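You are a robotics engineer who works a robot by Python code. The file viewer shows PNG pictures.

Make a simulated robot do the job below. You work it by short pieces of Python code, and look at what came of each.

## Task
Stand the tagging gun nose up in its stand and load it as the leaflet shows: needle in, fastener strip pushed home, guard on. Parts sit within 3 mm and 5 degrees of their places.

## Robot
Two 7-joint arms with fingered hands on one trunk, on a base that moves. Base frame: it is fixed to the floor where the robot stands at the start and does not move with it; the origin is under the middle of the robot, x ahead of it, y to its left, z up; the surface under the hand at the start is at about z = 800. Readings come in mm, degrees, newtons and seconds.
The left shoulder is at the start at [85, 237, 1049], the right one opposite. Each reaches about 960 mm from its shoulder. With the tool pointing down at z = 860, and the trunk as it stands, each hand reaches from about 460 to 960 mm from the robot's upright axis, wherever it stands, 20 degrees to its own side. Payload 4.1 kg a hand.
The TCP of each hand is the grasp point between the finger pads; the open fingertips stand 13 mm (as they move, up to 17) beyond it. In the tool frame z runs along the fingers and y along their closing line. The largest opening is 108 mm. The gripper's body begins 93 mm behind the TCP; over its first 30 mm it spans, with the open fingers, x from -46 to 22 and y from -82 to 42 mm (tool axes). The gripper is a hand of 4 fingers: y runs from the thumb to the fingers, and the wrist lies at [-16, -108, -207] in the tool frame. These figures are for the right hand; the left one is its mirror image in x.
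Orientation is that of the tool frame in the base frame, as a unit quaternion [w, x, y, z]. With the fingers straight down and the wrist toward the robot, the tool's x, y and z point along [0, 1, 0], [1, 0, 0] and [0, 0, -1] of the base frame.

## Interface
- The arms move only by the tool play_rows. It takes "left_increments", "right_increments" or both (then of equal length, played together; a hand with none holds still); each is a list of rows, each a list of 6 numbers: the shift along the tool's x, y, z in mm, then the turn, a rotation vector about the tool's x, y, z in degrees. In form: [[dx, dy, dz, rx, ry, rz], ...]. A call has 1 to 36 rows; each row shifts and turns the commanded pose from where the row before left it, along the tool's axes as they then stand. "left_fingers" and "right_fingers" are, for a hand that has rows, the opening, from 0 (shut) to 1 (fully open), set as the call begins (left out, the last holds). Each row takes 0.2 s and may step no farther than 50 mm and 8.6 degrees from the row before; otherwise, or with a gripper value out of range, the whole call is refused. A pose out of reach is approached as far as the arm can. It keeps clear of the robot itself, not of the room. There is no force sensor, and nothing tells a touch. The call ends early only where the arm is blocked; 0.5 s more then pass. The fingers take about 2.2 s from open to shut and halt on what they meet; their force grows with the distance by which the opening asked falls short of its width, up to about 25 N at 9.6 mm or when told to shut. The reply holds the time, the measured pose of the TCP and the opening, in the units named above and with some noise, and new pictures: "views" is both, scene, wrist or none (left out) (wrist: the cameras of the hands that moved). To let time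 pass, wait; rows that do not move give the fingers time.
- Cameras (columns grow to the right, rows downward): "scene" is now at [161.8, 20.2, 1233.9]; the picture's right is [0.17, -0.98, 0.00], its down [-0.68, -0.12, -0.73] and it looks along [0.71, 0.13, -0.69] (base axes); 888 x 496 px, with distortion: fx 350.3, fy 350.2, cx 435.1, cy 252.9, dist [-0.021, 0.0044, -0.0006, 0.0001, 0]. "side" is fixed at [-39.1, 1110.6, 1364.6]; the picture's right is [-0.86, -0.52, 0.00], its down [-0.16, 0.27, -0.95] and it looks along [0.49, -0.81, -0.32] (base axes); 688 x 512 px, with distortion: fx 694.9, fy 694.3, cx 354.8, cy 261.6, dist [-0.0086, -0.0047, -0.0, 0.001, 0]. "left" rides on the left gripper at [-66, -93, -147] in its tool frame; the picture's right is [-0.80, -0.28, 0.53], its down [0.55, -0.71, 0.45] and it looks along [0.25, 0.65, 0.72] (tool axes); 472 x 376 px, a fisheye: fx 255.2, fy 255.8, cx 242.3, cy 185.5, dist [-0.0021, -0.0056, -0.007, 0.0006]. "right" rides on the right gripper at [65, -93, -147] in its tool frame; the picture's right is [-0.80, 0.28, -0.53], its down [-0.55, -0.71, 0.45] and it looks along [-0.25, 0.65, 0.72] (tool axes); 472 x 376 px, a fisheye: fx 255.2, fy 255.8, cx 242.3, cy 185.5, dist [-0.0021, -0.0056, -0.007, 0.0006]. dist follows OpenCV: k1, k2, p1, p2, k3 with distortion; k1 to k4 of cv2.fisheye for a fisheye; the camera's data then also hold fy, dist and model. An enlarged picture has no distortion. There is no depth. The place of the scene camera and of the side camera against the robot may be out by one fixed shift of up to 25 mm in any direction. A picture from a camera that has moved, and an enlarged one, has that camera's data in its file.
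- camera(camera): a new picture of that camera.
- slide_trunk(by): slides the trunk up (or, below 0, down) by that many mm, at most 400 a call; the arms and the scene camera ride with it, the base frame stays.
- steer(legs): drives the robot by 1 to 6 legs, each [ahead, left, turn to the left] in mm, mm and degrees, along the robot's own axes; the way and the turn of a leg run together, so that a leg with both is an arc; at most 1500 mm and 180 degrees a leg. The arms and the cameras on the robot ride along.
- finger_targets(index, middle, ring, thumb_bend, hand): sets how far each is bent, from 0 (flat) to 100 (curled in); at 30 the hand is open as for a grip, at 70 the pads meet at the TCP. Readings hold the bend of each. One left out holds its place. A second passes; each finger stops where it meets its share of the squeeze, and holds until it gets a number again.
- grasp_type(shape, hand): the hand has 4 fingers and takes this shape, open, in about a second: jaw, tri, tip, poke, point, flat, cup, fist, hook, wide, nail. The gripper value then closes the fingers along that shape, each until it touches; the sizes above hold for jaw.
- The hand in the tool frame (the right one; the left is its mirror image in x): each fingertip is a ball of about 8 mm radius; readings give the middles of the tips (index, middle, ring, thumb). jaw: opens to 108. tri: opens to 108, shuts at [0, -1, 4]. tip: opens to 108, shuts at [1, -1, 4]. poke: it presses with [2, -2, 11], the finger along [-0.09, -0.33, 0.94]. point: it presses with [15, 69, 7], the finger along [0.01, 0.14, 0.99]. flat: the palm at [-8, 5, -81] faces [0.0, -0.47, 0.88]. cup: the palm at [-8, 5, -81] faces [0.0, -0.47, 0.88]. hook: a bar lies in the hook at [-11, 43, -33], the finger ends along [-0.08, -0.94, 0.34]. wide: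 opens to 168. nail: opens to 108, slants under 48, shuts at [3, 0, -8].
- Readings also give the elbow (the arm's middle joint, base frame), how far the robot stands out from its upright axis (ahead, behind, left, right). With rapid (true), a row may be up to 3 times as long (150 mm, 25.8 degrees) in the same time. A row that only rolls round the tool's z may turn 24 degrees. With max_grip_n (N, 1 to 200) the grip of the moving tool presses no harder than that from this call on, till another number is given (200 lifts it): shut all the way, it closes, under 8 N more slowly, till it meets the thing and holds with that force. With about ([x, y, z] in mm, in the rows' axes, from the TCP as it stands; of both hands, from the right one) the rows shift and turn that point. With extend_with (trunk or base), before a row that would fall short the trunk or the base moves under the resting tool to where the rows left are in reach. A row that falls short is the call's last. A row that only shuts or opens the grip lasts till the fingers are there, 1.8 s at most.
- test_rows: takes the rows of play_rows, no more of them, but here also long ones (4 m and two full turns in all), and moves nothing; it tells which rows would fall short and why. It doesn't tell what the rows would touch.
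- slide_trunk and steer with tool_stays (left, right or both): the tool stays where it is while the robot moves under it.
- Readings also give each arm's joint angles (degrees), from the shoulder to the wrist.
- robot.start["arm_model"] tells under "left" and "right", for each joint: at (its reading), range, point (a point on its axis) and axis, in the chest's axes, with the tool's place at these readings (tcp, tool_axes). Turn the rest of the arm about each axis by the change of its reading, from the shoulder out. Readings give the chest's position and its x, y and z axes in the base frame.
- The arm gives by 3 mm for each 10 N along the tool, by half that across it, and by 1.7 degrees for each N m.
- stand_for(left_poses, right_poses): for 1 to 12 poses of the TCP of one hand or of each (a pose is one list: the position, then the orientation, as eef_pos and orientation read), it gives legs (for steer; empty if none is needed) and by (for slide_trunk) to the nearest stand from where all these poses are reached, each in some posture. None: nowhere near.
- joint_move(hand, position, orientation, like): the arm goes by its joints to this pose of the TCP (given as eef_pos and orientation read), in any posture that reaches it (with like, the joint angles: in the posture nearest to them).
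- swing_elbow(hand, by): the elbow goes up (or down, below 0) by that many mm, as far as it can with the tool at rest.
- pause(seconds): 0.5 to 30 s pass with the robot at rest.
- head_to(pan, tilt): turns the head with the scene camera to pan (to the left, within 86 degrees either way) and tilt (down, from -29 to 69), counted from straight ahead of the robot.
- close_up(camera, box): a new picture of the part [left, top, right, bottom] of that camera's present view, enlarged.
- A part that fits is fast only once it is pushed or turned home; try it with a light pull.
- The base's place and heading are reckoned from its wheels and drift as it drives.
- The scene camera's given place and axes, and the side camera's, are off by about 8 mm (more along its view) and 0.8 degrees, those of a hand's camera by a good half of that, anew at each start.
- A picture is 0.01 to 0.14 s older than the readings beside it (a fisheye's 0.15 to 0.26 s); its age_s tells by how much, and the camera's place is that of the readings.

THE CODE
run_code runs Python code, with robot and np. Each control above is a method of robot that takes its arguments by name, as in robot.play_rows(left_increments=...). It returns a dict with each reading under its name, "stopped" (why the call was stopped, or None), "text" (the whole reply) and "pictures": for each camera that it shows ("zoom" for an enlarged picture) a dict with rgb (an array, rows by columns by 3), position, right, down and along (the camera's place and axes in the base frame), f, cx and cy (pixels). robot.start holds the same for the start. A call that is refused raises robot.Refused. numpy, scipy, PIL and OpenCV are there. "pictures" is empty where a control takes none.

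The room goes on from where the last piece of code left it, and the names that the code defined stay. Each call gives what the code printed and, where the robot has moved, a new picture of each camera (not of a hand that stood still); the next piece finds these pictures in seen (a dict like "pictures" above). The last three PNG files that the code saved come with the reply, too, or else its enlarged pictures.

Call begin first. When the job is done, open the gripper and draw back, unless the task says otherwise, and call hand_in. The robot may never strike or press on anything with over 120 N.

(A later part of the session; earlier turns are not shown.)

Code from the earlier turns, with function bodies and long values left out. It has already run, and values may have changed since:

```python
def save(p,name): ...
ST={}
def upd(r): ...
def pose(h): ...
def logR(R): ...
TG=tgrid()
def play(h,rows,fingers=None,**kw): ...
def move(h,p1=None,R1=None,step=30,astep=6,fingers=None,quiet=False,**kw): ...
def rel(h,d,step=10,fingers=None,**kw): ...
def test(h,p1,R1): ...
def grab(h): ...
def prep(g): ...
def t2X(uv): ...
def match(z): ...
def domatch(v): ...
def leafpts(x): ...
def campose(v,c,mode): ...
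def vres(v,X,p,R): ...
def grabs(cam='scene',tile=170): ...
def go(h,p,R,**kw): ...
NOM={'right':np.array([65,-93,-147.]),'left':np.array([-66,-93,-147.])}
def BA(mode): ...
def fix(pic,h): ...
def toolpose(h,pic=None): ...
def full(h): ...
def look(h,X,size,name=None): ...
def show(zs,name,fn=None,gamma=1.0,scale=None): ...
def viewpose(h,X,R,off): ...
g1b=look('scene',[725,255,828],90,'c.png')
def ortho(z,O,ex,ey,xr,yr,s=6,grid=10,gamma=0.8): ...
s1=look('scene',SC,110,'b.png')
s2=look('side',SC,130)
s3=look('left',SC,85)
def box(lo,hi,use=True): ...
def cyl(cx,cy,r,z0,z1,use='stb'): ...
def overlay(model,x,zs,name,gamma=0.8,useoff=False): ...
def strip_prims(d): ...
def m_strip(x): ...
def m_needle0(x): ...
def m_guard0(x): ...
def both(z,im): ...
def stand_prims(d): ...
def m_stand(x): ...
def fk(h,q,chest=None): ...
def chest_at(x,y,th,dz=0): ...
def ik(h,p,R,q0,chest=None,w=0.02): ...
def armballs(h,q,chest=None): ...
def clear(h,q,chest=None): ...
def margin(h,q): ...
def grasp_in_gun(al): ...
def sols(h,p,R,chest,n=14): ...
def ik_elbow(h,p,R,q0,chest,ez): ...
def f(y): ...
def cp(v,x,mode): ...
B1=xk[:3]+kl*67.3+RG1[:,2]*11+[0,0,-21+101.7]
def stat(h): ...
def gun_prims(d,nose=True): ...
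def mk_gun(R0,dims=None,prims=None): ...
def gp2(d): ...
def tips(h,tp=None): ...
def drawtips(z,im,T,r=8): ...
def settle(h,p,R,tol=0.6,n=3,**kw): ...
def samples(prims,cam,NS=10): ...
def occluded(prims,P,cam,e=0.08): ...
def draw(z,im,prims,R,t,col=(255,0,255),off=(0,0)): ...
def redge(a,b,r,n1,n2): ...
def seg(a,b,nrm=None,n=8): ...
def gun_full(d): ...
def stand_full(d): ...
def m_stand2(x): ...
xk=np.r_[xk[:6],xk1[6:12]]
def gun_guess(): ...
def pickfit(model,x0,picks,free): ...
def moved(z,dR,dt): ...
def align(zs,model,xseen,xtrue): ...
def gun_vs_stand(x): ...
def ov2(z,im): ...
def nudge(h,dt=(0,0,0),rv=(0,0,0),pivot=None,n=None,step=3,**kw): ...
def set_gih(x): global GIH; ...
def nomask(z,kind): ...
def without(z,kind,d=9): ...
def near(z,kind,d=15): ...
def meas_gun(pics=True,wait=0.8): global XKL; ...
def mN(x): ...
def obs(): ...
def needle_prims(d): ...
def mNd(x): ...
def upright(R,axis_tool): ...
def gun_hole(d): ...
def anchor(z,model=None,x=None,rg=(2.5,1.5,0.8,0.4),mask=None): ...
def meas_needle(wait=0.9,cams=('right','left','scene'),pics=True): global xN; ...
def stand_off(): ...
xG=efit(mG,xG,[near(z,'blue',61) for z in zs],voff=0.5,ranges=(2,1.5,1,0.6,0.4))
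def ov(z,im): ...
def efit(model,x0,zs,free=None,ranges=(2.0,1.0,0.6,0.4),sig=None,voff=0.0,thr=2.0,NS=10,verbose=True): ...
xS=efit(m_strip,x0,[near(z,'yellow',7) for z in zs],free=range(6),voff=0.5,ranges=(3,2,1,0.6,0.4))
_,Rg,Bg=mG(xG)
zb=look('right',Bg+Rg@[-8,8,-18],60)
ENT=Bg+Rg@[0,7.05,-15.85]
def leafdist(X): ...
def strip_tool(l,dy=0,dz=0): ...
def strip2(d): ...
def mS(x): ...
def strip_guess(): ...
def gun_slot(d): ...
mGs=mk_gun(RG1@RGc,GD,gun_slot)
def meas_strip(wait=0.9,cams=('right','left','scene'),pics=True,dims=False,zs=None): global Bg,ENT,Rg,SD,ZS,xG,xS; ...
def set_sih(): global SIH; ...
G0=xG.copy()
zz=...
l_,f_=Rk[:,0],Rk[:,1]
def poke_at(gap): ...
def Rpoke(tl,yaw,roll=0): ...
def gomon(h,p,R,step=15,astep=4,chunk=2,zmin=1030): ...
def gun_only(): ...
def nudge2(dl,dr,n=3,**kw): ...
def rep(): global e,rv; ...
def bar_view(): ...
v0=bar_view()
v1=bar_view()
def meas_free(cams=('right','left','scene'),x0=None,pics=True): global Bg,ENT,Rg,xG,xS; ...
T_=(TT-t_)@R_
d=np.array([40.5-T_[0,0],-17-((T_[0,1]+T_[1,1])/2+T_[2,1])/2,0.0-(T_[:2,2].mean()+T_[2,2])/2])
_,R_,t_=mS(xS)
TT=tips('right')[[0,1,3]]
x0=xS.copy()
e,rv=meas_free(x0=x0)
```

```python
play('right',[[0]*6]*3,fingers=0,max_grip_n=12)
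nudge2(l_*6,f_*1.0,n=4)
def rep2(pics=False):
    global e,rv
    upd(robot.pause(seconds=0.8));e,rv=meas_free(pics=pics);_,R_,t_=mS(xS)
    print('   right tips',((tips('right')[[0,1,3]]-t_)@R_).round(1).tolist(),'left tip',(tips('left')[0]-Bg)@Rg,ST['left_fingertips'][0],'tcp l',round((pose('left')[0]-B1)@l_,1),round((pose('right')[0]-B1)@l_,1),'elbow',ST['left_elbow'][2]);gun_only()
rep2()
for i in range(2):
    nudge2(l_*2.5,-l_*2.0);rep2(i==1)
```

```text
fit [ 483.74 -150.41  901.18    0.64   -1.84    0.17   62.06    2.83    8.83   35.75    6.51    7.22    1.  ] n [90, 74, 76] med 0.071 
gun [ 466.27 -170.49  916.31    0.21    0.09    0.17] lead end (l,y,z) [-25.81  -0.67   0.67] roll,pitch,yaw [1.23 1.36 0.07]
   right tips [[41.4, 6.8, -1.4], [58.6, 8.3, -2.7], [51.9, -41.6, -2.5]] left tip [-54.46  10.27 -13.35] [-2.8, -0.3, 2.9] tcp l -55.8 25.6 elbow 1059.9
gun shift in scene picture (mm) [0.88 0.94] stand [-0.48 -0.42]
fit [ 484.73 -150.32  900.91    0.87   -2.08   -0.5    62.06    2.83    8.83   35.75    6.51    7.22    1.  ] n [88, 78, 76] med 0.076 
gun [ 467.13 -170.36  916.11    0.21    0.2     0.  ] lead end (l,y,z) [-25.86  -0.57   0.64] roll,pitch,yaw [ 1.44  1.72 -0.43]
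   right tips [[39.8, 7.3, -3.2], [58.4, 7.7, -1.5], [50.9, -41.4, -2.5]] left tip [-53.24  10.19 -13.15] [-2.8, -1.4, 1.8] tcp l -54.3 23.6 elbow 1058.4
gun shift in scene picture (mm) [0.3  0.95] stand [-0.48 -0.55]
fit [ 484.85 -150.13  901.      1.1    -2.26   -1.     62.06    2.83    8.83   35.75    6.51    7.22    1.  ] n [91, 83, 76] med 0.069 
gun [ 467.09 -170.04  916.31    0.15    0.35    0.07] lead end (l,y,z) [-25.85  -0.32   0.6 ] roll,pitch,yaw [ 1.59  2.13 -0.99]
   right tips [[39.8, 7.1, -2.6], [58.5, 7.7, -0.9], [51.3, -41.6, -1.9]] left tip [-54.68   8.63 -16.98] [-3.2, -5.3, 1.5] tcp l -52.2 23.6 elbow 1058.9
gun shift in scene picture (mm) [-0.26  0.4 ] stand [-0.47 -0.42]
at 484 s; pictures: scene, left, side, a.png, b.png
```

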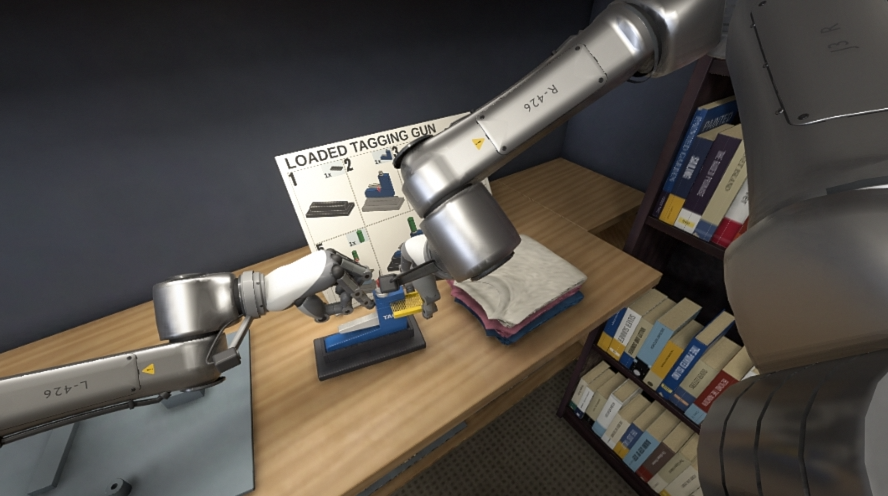

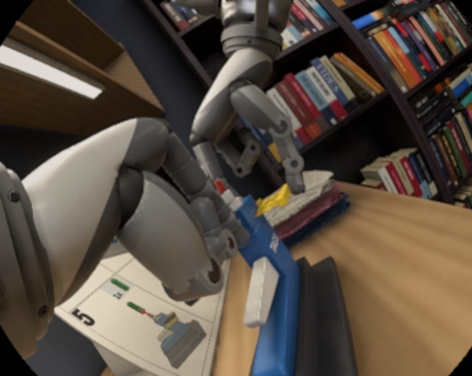

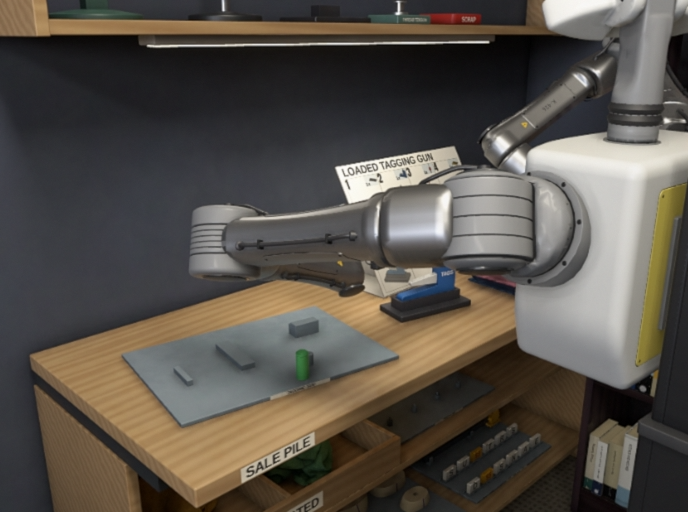

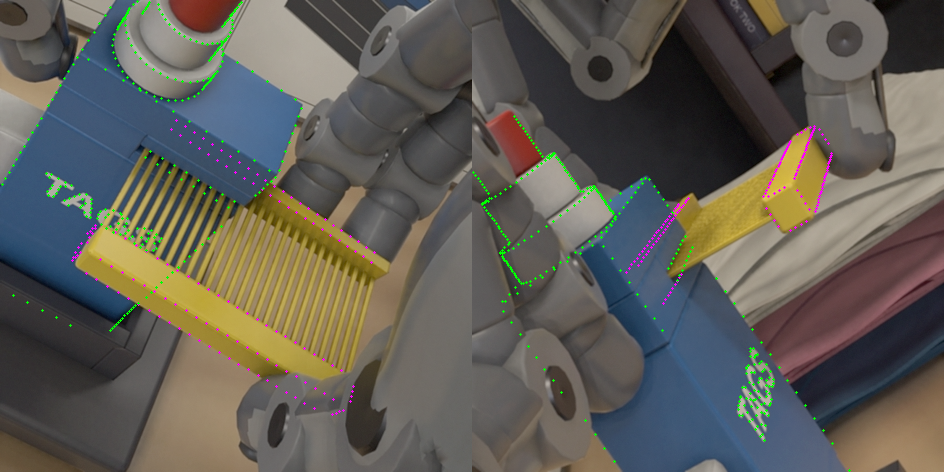

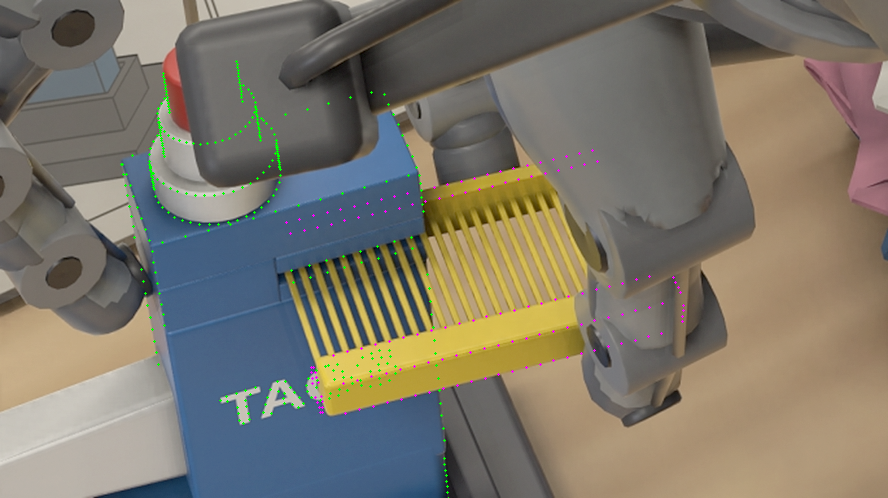

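```python
c=Bg+Rg@[-45,12,15]
show([look('right',c,110),look('left',c,90)],'a.png',None,0.7);show([look('scene',c,150)],'b.png',None,0.7)
print(ST['left_bend'],ST['left_fingertips'])
```

```text
[72.0, 93.0, 95.0, 100.0] [[-3.2, -5.3, 1.5], [10.4, -3.4, -50.7], [26.6, -7.4, -59.3], [-5.6, -4.3, -44.2]]
at 484 s; pictures: a.png, b.png
```

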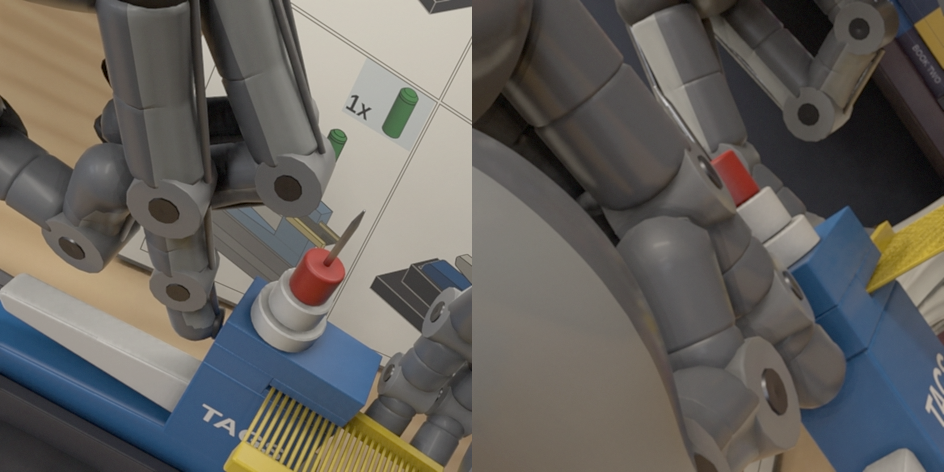

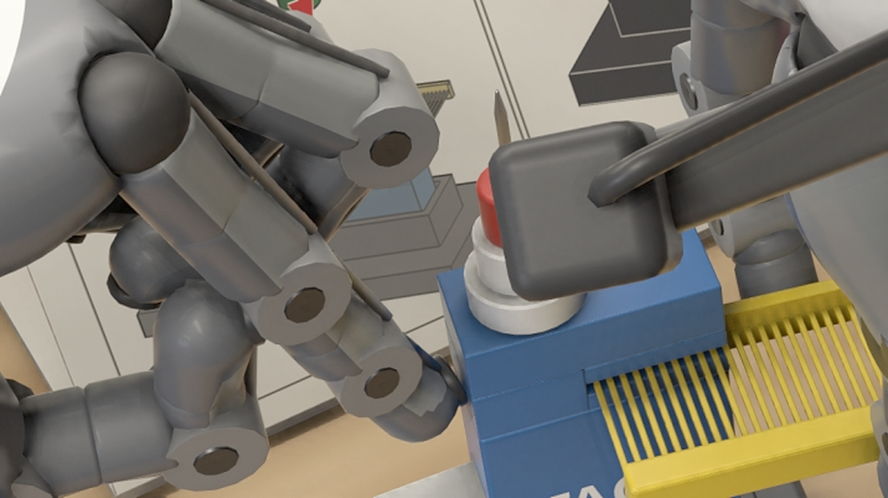

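```python
play('left',[[0]*6]*2,max_grip_n=200)
play('right',[[0]*6]*3,fingers=0,max_grip_n=16)
rep2()
nudge2(l_*2.5,-l_*1.8+[0,0,1.0]);rep2()
nudge2(l_*2.5,-l_*1.8);rep2(True)
c=Bg+Rg@[-45,12,15];show([look('scene',c,150)],'c.png',None,0.7)
```

```text
fit [ 486.2  -150.21  901.48    1.67   -2.42   -2.35   62.06    2.83    8.83   35.75    6.51    7.22    1.  ] n [86, 90, 74] med 0.094 
gun [ 467.8  -169.95  917.24    0.38    0.67    0.06] lead end (l,y,z) [-25.98   0.43   0.18] roll,pitch,yaw [ 1.87  2.68 -2.32]
   right tips [[41.1, 6.9, -1.6], [59.9, 5.6, 0.6], [53.8, -40.7, -0.9]] left tip [-50.64   8.45 -15.05] [-3.1, -0.1, 3.3] tcp l -54.0 24.2 elbow 1058.5
gun shift in scene picture (mm) [ 1.77 -1.77] stand [-0.42 -0.44]
fit [ 486.62 -149.9   901.58    1.87   -1.25   -2.67   62.06    2.83    8.83   35.75    6.51    7.22    1.  ] n [86, 90, 73] med 0.086 
gun [ 467.93 -169.46  917.84    0.33    0.86   -0.01] lead end (l,y,z) [-26.     0.79  -0.24] roll,pitch,yaw [ 0.88  2.45 -2.58]
   right tips [[40.7, 7.4, -2.7], [59.5, 6.1, -0.5], [53.8, -41.0, -2.8]] left tip [-49.26   9.87 -15.47] [-2.9, -0.8, 2.9] tcp l -52.3 23.6 elbow 1059.7
gun shift in scene picture (mm) [ 1.88 -1.27] stand [-0.44 -0.51]
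fit [ 486.51 -149.8   902.03    1.88   -0.23   -2.99   62.06    2.83    8.83   35.75    6.51    7.22    1.  ] n [86, 89, 67] med 0.082 
gun [ 468.   -169.39  918.24   -0.05    1.18   -0.02] lead end (l,y,z) [-26.07   0.63   0.04] roll,pitch,yaw [ 0.07  2.48 -2.88]
   right tips [[40.3, 7.5, -3.4], [59.2, 6.4, -1.3], [53.8, -40.8, -4.2]] left tip [-50.31  10.   -14.74] [-3.1, -2.4, 1.8] tcp l -51.6 22.7 elbow 1058.8
gun shift in scene picture (mm) [ 1.78 -2.16] stand [-0.51 -0.39]
at 490 s; pictures: scene, side, a.png, b.png, c.png
```

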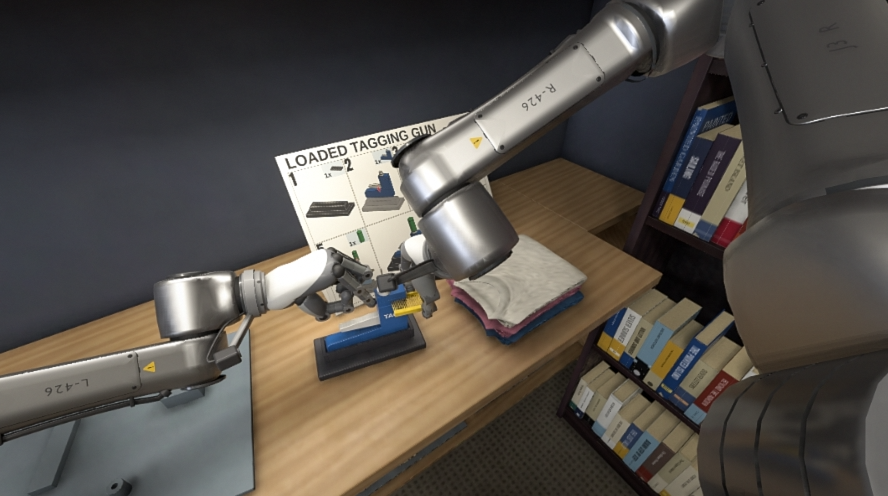

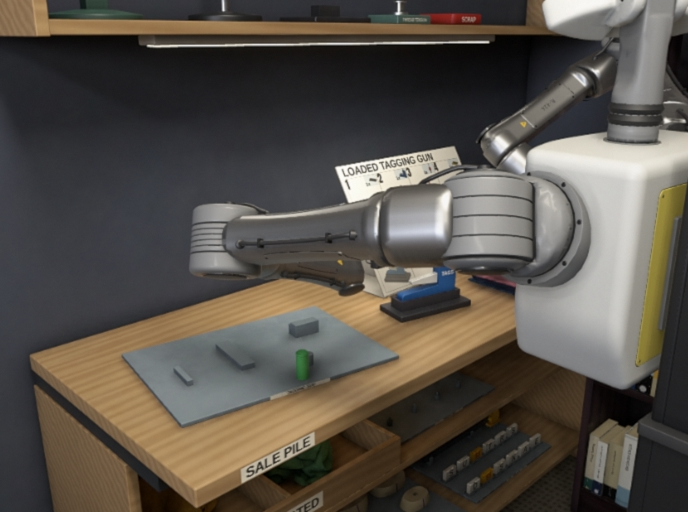

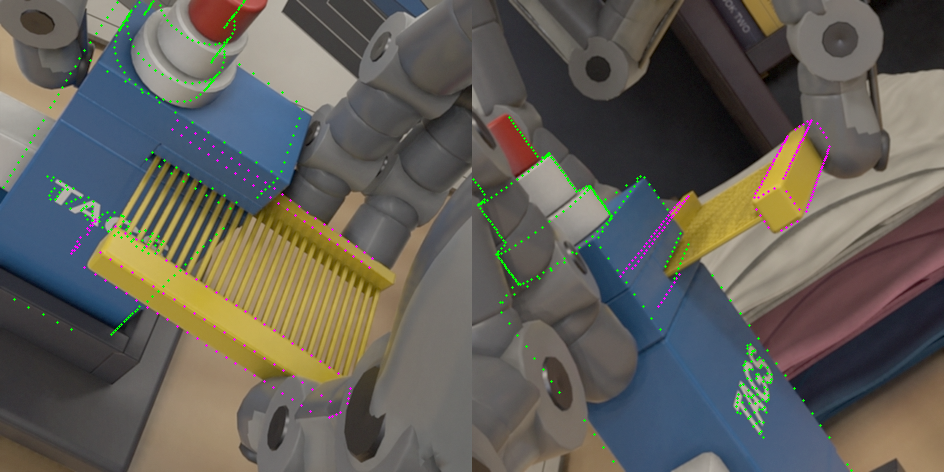

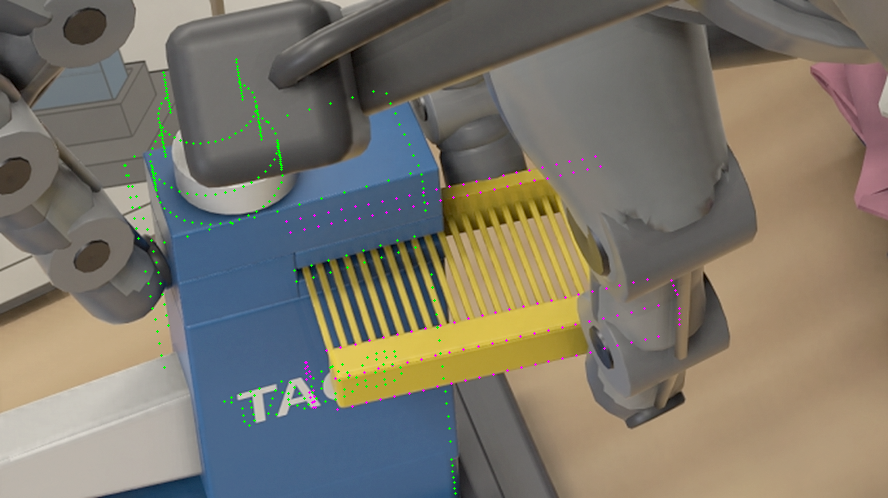

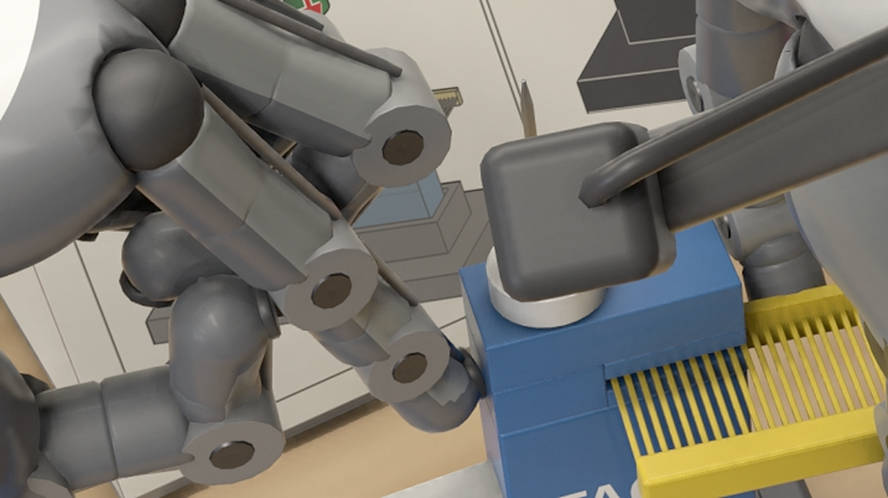

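```python
nudge2(-l_*5,l_*2.5,n=4);upd(robot.pause(seconds=0.6))
nudge2(-l_*9,l_*2.5,n=6);upd(robot.pause(seconds=0.6))
xG=G0.copy();_,Rg,Bg=mGs(xG);ENT=Bg+Rg@[0,7.05,-15.85];xS[:3]=ENT+Rg@[-25.7,0,0.3];xS[3:6]=0
rep2(True)
save(look('scene',xk[:3]+[0,0,40],260),'c.png')
```

```text
fit [ 485.38 -151.11  901.21   -0.13   -0.83   -1.59   62.06    2.83    8.83   35.75    6.51    7.22    1.  ] n [93, 89, 74] med 0.059 
gun [ 467.25 -170.33  916.54    0.15    0.48   -0.12] lead end (l,y,z) [-25.44   0.27   0.62] roll,pitch,yaw [ 1.01  0.46 -1.41]
   right tips [[37.7, 6.7, -1.6], [57.3, 7.7, -0.6], [51.2, -41.5, -2.8]] left tip [-56.55  10.72 -12.2 ] [-2.1, 0.9, 2.4] tcp l -58.6 23.1 elbow 1059.8
gun shift in scene picture (mm) [0.12 0.54] stand [-0.45 -0.49]
at 495 s; pictures: scene, left, side, a.png, b.png, c.png
```

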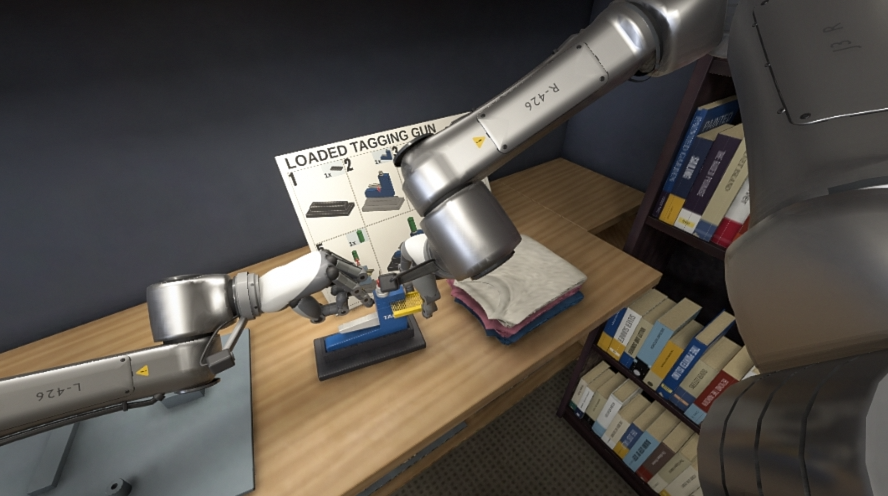

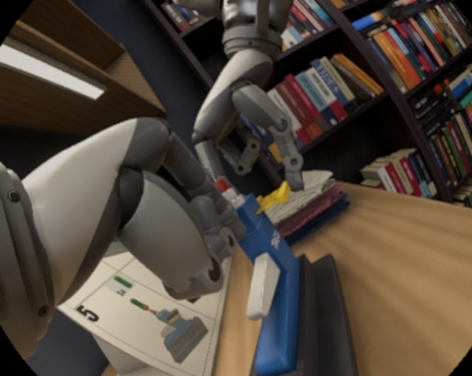

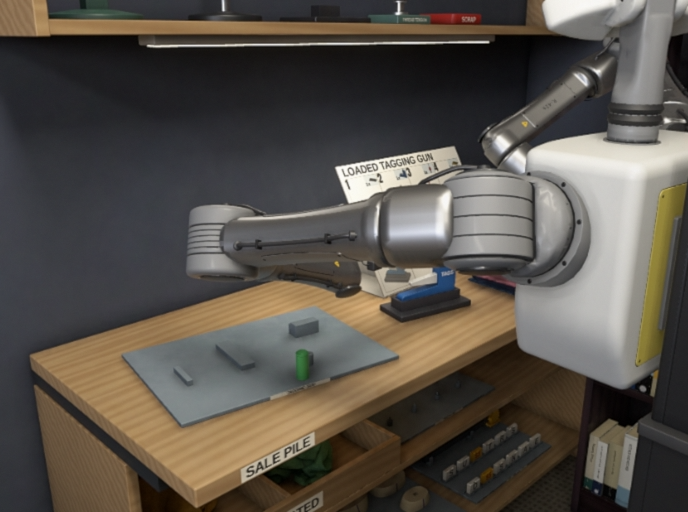

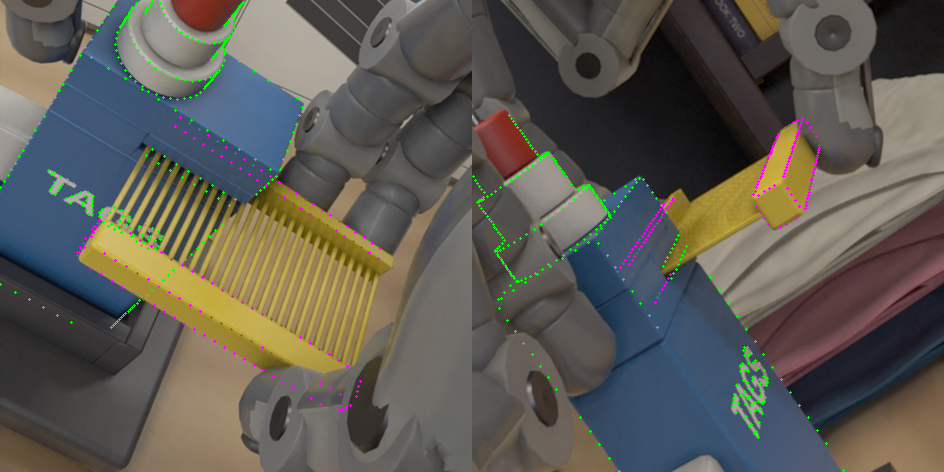

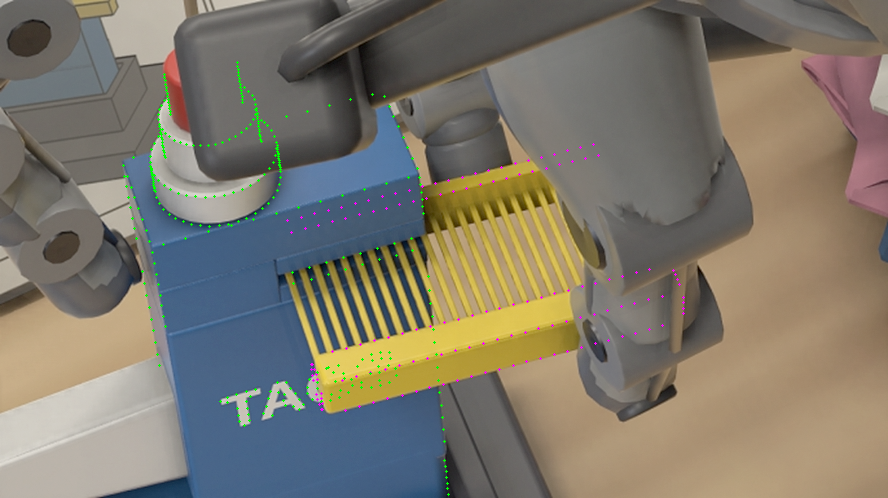

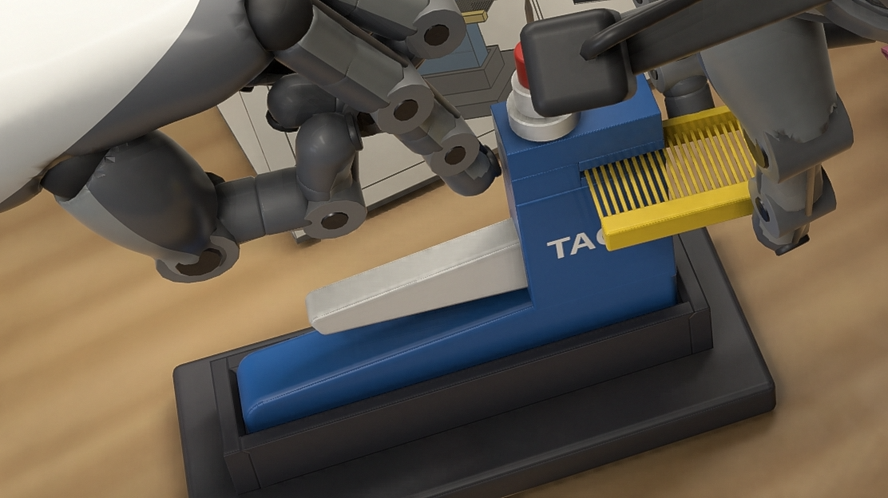

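```python
import inspect
rep2(True)
save(bar_view(),'c.png')
print(pose('right'),ST['right_opening'] if 'right_opening' in ST else [k for k in ST])
```

```text
fit [ 485.45 -151.27  901.22   -0.22   -0.79   -1.55   62.06    2.83    8.83   35.75    6.51    7.22    1.  ] n [92, 92, 75] med 0.065 
gun [ 467.32 -170.53  916.52    0.18    0.45   -0.1 ] lead end (l,y,z) [-25.47   0.26   0.64] roll,pitch,yaw [ 1.01  0.32 -1.39]
   right tips [[37.7, 6.5, -1.7], [57.3, 7.6, -0.7], [51.1, -41.6, -2.9]] left tip [-57.28  10.12 -14.49] [-2.6, -1.0, 3.7] tcp l -58.8 23.2 elbow 1059.8
gun shift in scene picture (mm) [0.03 0.57] stand [-0.42 -0.48]
(array([ 448.3, -186.6,  902.2]), array([[ 0.46,  0.89,  0.07],
       [ 0.89, -0.46, -0.01],
       [ 0.02,  0.07, -1.  ]])) ['stopped', 't', 'left_eef_pos', 'left_orientation', 'left_grip_width', 'left_shape', 'left_bend', 'left_fingertips', 'left_joint angles', 'left_elbow', 'right_eef_pos', 'right_orientation', 'right_grip_width', 'right_shape', 'right_bend', 'right_fingertips', 'right_joint angles', 'right_elbow', 'trunk travel left (down, up)', 'robot x, y, heading', 'stands out', 'chest position', 'chest axes', 'head pan, tilt', "right joints allow a turn about the tool's z of", "left joints allow a turn about the tool's z of", 'left hand out of reach, approached as far as the arm can']
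at 496 s; pictures: scene, side, a.png, b.png, c.png
```

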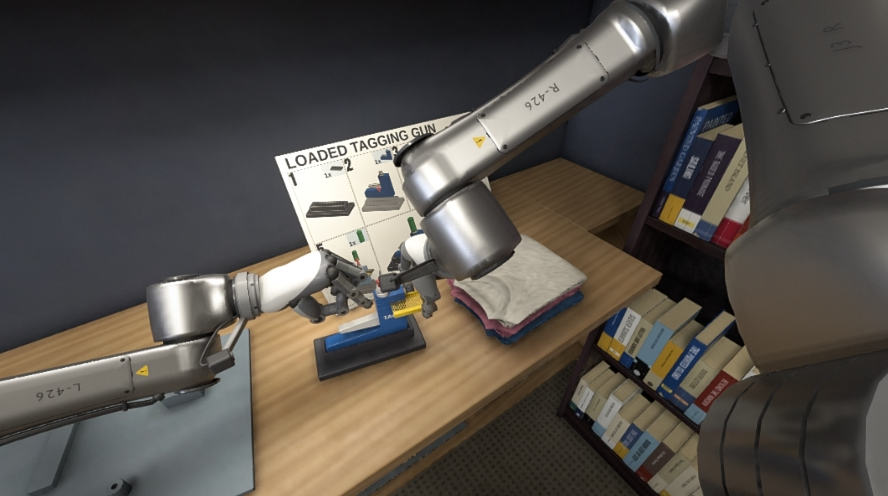

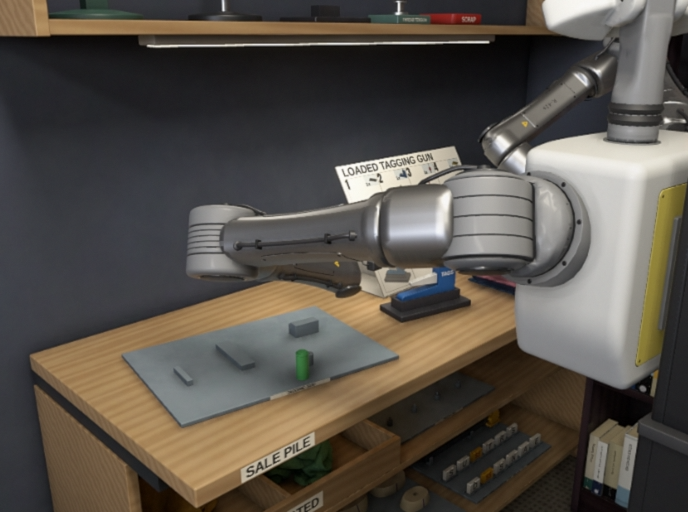

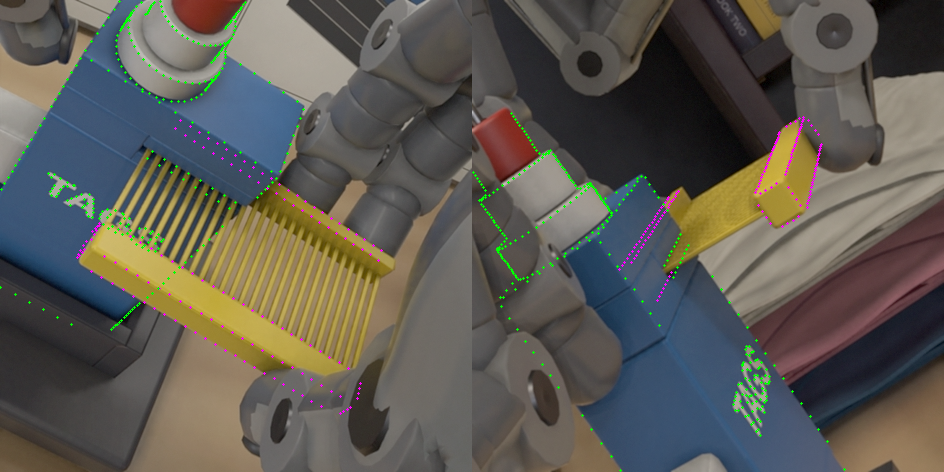

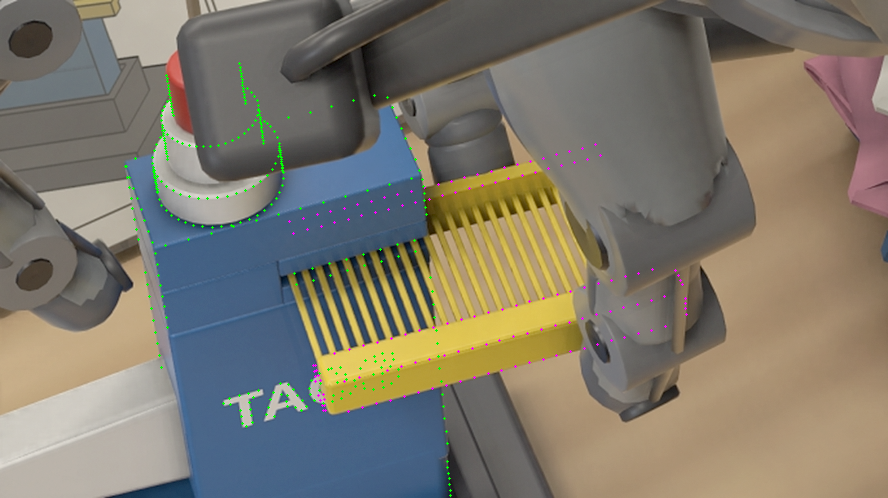

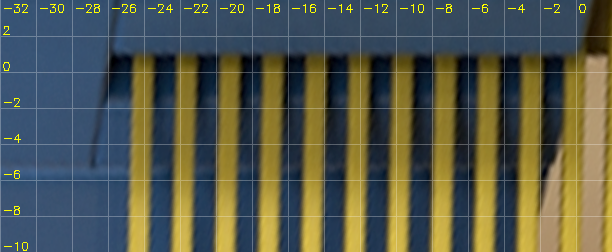

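```python
nudge('right',l_*2.2,n=3)
rep2(False)
save(bar_view(),'c.png')
```

```text
fit [ 484.59 -151.85  900.9    -0.31   -0.61   -1.31   62.06    2.83    8.83   35.75    6.51    7.22    1.  ] n [93, 89, 74] med 0.065 
gun [ 466.73 -170.45  916.16    0.19    0.19   -0.13] lead end (l,y,z) [-24.73   0.25   0.59] roll,pitch,yaw [ 0.66  0.01 -1.12]
   right tips [[37.8, 5.7, -2.4], [56.7, 6.3, -2.1], [50.3, -41.2, -4.3]] left tip [-57.     9.82 -13.17] [-3.4, 0.1, 3.2] tcp l -58.8 23.6 elbow 1059.8
gun shift in scene picture (mm) [0.39 0.95] stand [-0.47 -0.42]
at 498 s; pictures: scene, side, c.png
```

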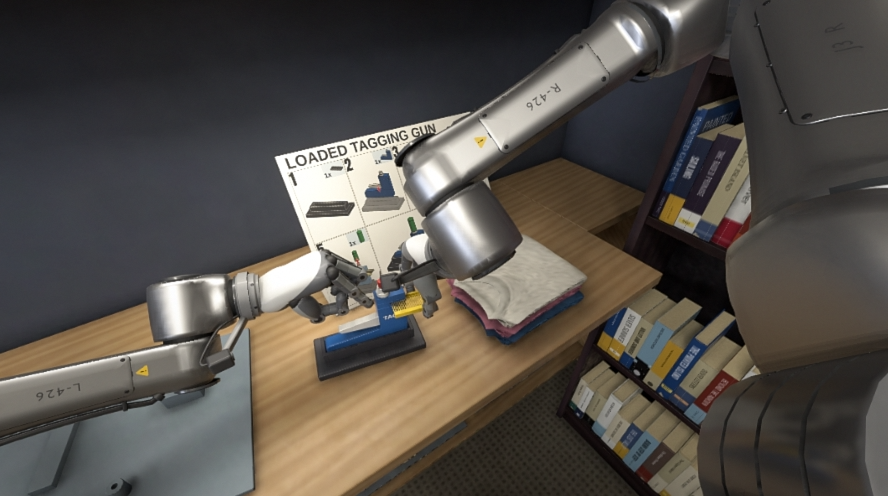

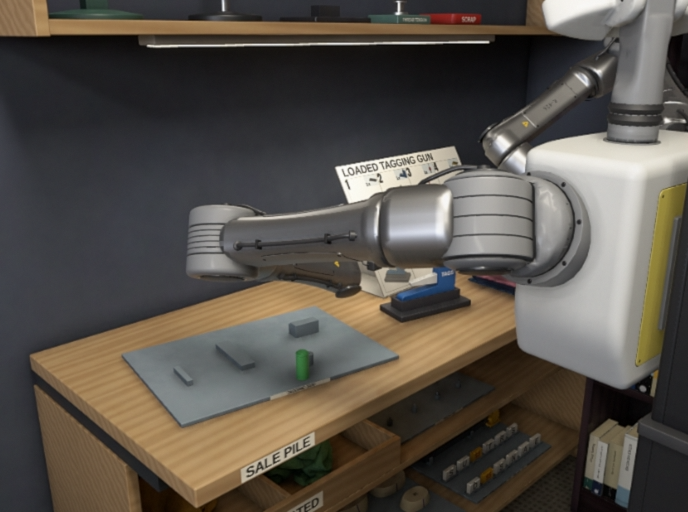

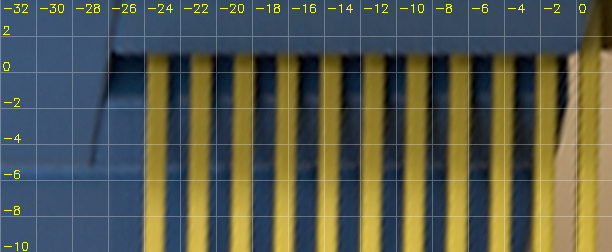

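```python
import os,glob,time
print(os.getcwd())
for f in sorted(glob.glob('*.png'),key=os.path.getmtime): print(f,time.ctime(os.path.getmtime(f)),os.path.getsize(f))
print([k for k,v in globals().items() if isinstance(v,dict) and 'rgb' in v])
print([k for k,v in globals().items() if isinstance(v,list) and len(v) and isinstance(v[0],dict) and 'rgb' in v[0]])
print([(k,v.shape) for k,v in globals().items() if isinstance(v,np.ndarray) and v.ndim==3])
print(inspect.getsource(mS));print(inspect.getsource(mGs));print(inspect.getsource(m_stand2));print(xk)
```

```text
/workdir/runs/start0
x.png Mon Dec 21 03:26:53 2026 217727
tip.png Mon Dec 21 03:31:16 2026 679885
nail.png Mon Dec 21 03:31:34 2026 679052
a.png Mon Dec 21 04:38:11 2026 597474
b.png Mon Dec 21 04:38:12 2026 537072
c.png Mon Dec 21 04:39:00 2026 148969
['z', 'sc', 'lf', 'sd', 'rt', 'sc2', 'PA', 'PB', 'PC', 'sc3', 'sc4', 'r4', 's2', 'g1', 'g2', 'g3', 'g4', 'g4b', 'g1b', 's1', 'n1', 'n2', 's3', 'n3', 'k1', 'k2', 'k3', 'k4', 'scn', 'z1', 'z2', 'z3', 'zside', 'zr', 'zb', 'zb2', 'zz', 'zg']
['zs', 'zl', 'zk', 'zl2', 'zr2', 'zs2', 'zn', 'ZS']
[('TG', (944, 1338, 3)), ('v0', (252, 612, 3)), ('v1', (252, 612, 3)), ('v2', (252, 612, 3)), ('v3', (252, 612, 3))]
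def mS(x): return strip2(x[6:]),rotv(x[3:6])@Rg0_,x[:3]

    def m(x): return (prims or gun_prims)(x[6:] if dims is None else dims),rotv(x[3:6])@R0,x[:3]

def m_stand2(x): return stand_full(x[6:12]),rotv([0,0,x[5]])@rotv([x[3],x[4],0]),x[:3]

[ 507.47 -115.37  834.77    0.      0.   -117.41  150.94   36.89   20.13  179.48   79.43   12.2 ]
at 498 s; pictures: none, as the robot has not moved
```

```python
import cv2
names=['sc','lf','sd','rt','sc2','PA','PB','PC','sc3','sc4','r4','s2','g1','g2','g3','g4','g4b','g1b','s1','n1','n2','s3','n3','k1','k2','k3','k4','scn','z1','z2','z3','zside','zr','zb','zb2','zz','zg']
tiles=[]
for n in names:
    im=cv2.resize(globals()[n]['rgb'],(240,160),interpolation=cv2.INTER_AREA).copy();cv2.putText(im,n,(4,16),0,0.6,(255,255,0),2);tiles.append(im)
for n in ['zs','zl','zk','zl2','zr2','zs2','zn']:
    for i,q in enumerate(globals()[n]):
        im=cv2.resize(q['rgb'],(240,160),interpolation=cv2.INTER_AREA).copy();cv2.putText(im,f'{n}[{i}]',(4,16),0,0.6,(255,255,0),2);tiles.append(im)
while len(tiles)%7: tiles.append(np.zeros_like(tiles[0]))
save(np.vstack([np.hstack(tiles[i:i+7]) for i in range(0,len(tiles),7)]),'a.png')
save(TG,'b.png')
```

```text
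Traceback (most recent call last):
  File "code101", line 11, in <module>
    save(TG,'b.png')
    ~~~~^^^^^^^^^^^^
  File "code1", line 4, in save
    Image.fromarray(p['rgb'] if isinstance(p,dict) else p).save(name)
    ~~~~~~~~~~~~~~~^^^^^^^^^^^^^^^^^^^^^^^^^^^^^^^^^^^^^^^
TypeError: Cannot handle this data type: (1, 1, 3), <f8
at 498 s; pictures: a.png
```

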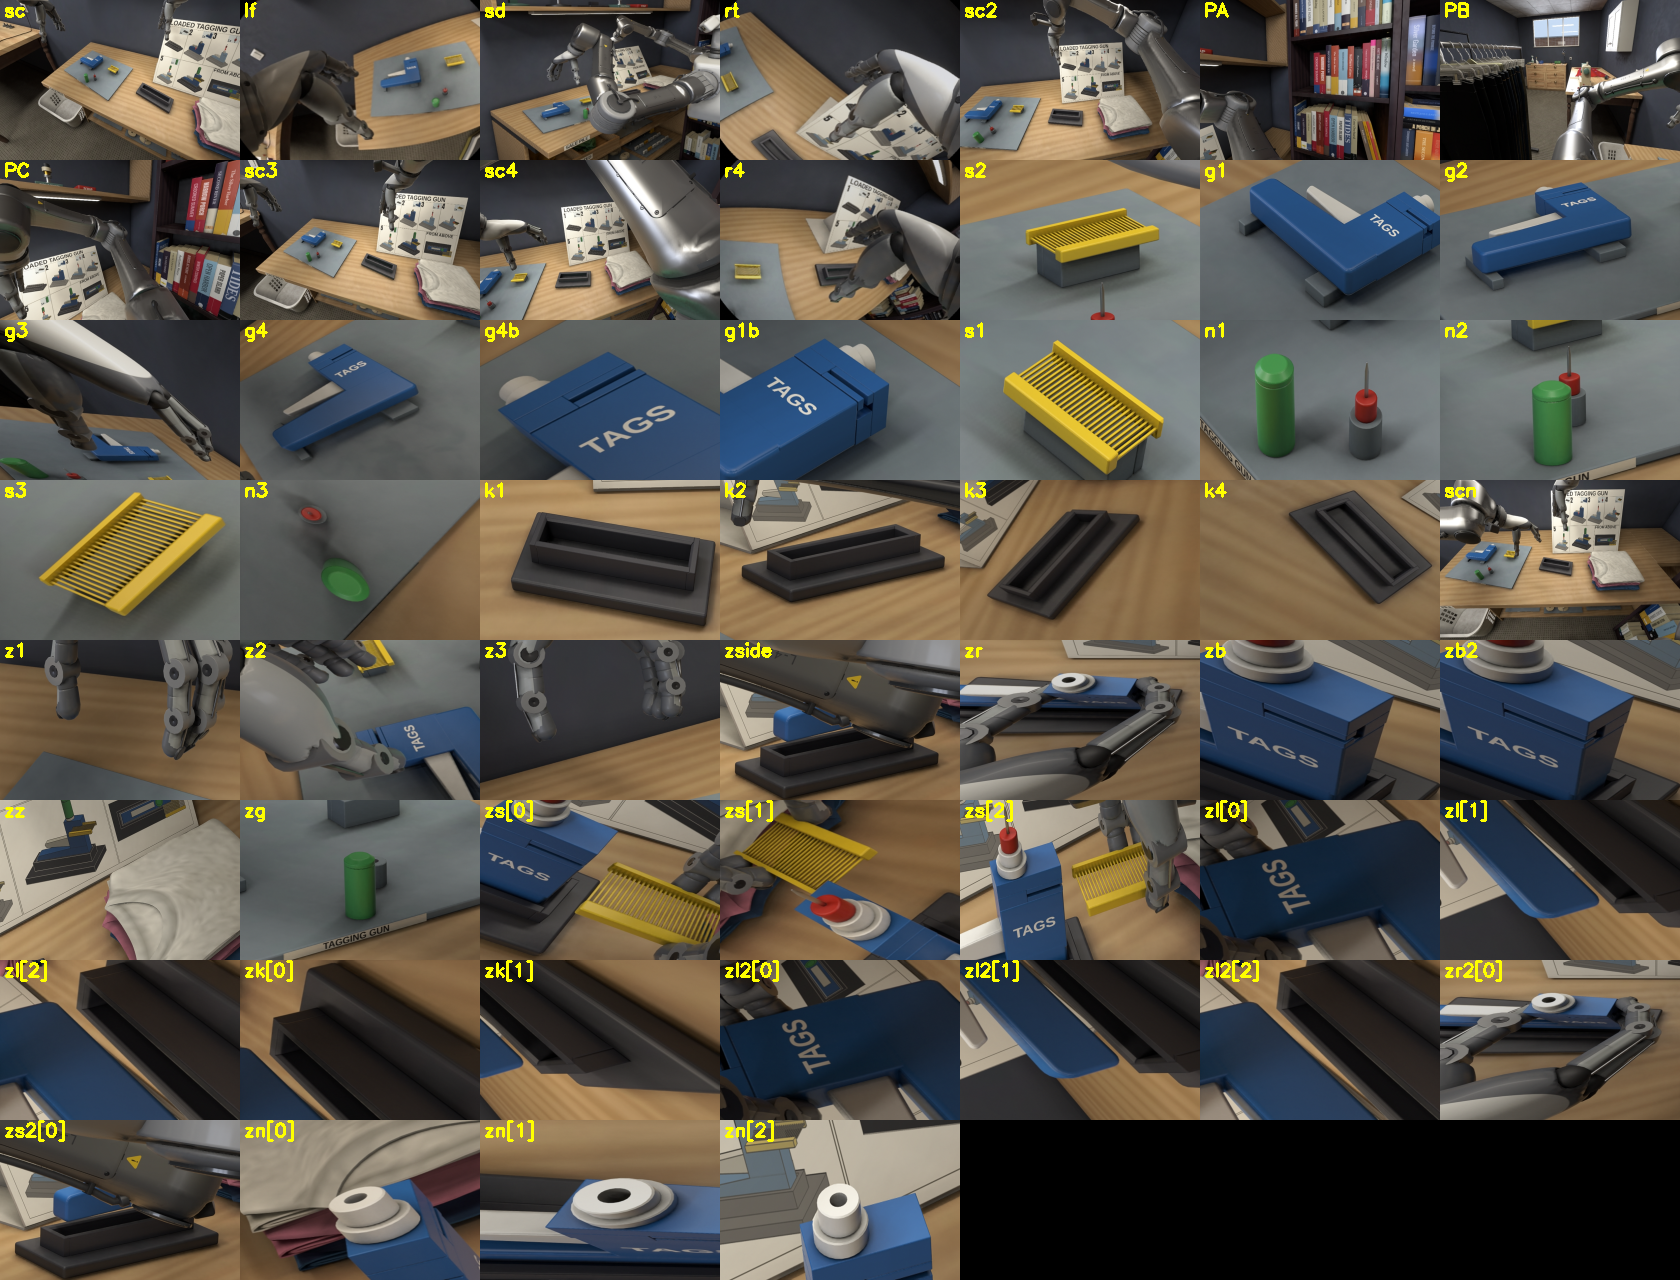

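```python
def cat(ims,name,gamma=0.75):
    ims=[(255*(i/255.)**gamma).astype(np.uint8) for i in ims];W=max(i.shape[1] for i in ims)
    save(np.vstack([np.pad(i,((0,0),(0,W-i.shape[1]),(0,0))) for i in ims]),name)
cat([s1['rgb'],s2['rgb'],s3['rgb']],'a.png')
cat([g1b['rgb'],zb['rgb'],zz['rgb']],'b.png',0.6)
save(np.clip(TG if TG.max()>2 else TG*255,0,255).astype(np.uint8),'c.png')
```

```text
at 498 s; pictures: a.png, b.png, c.png
```

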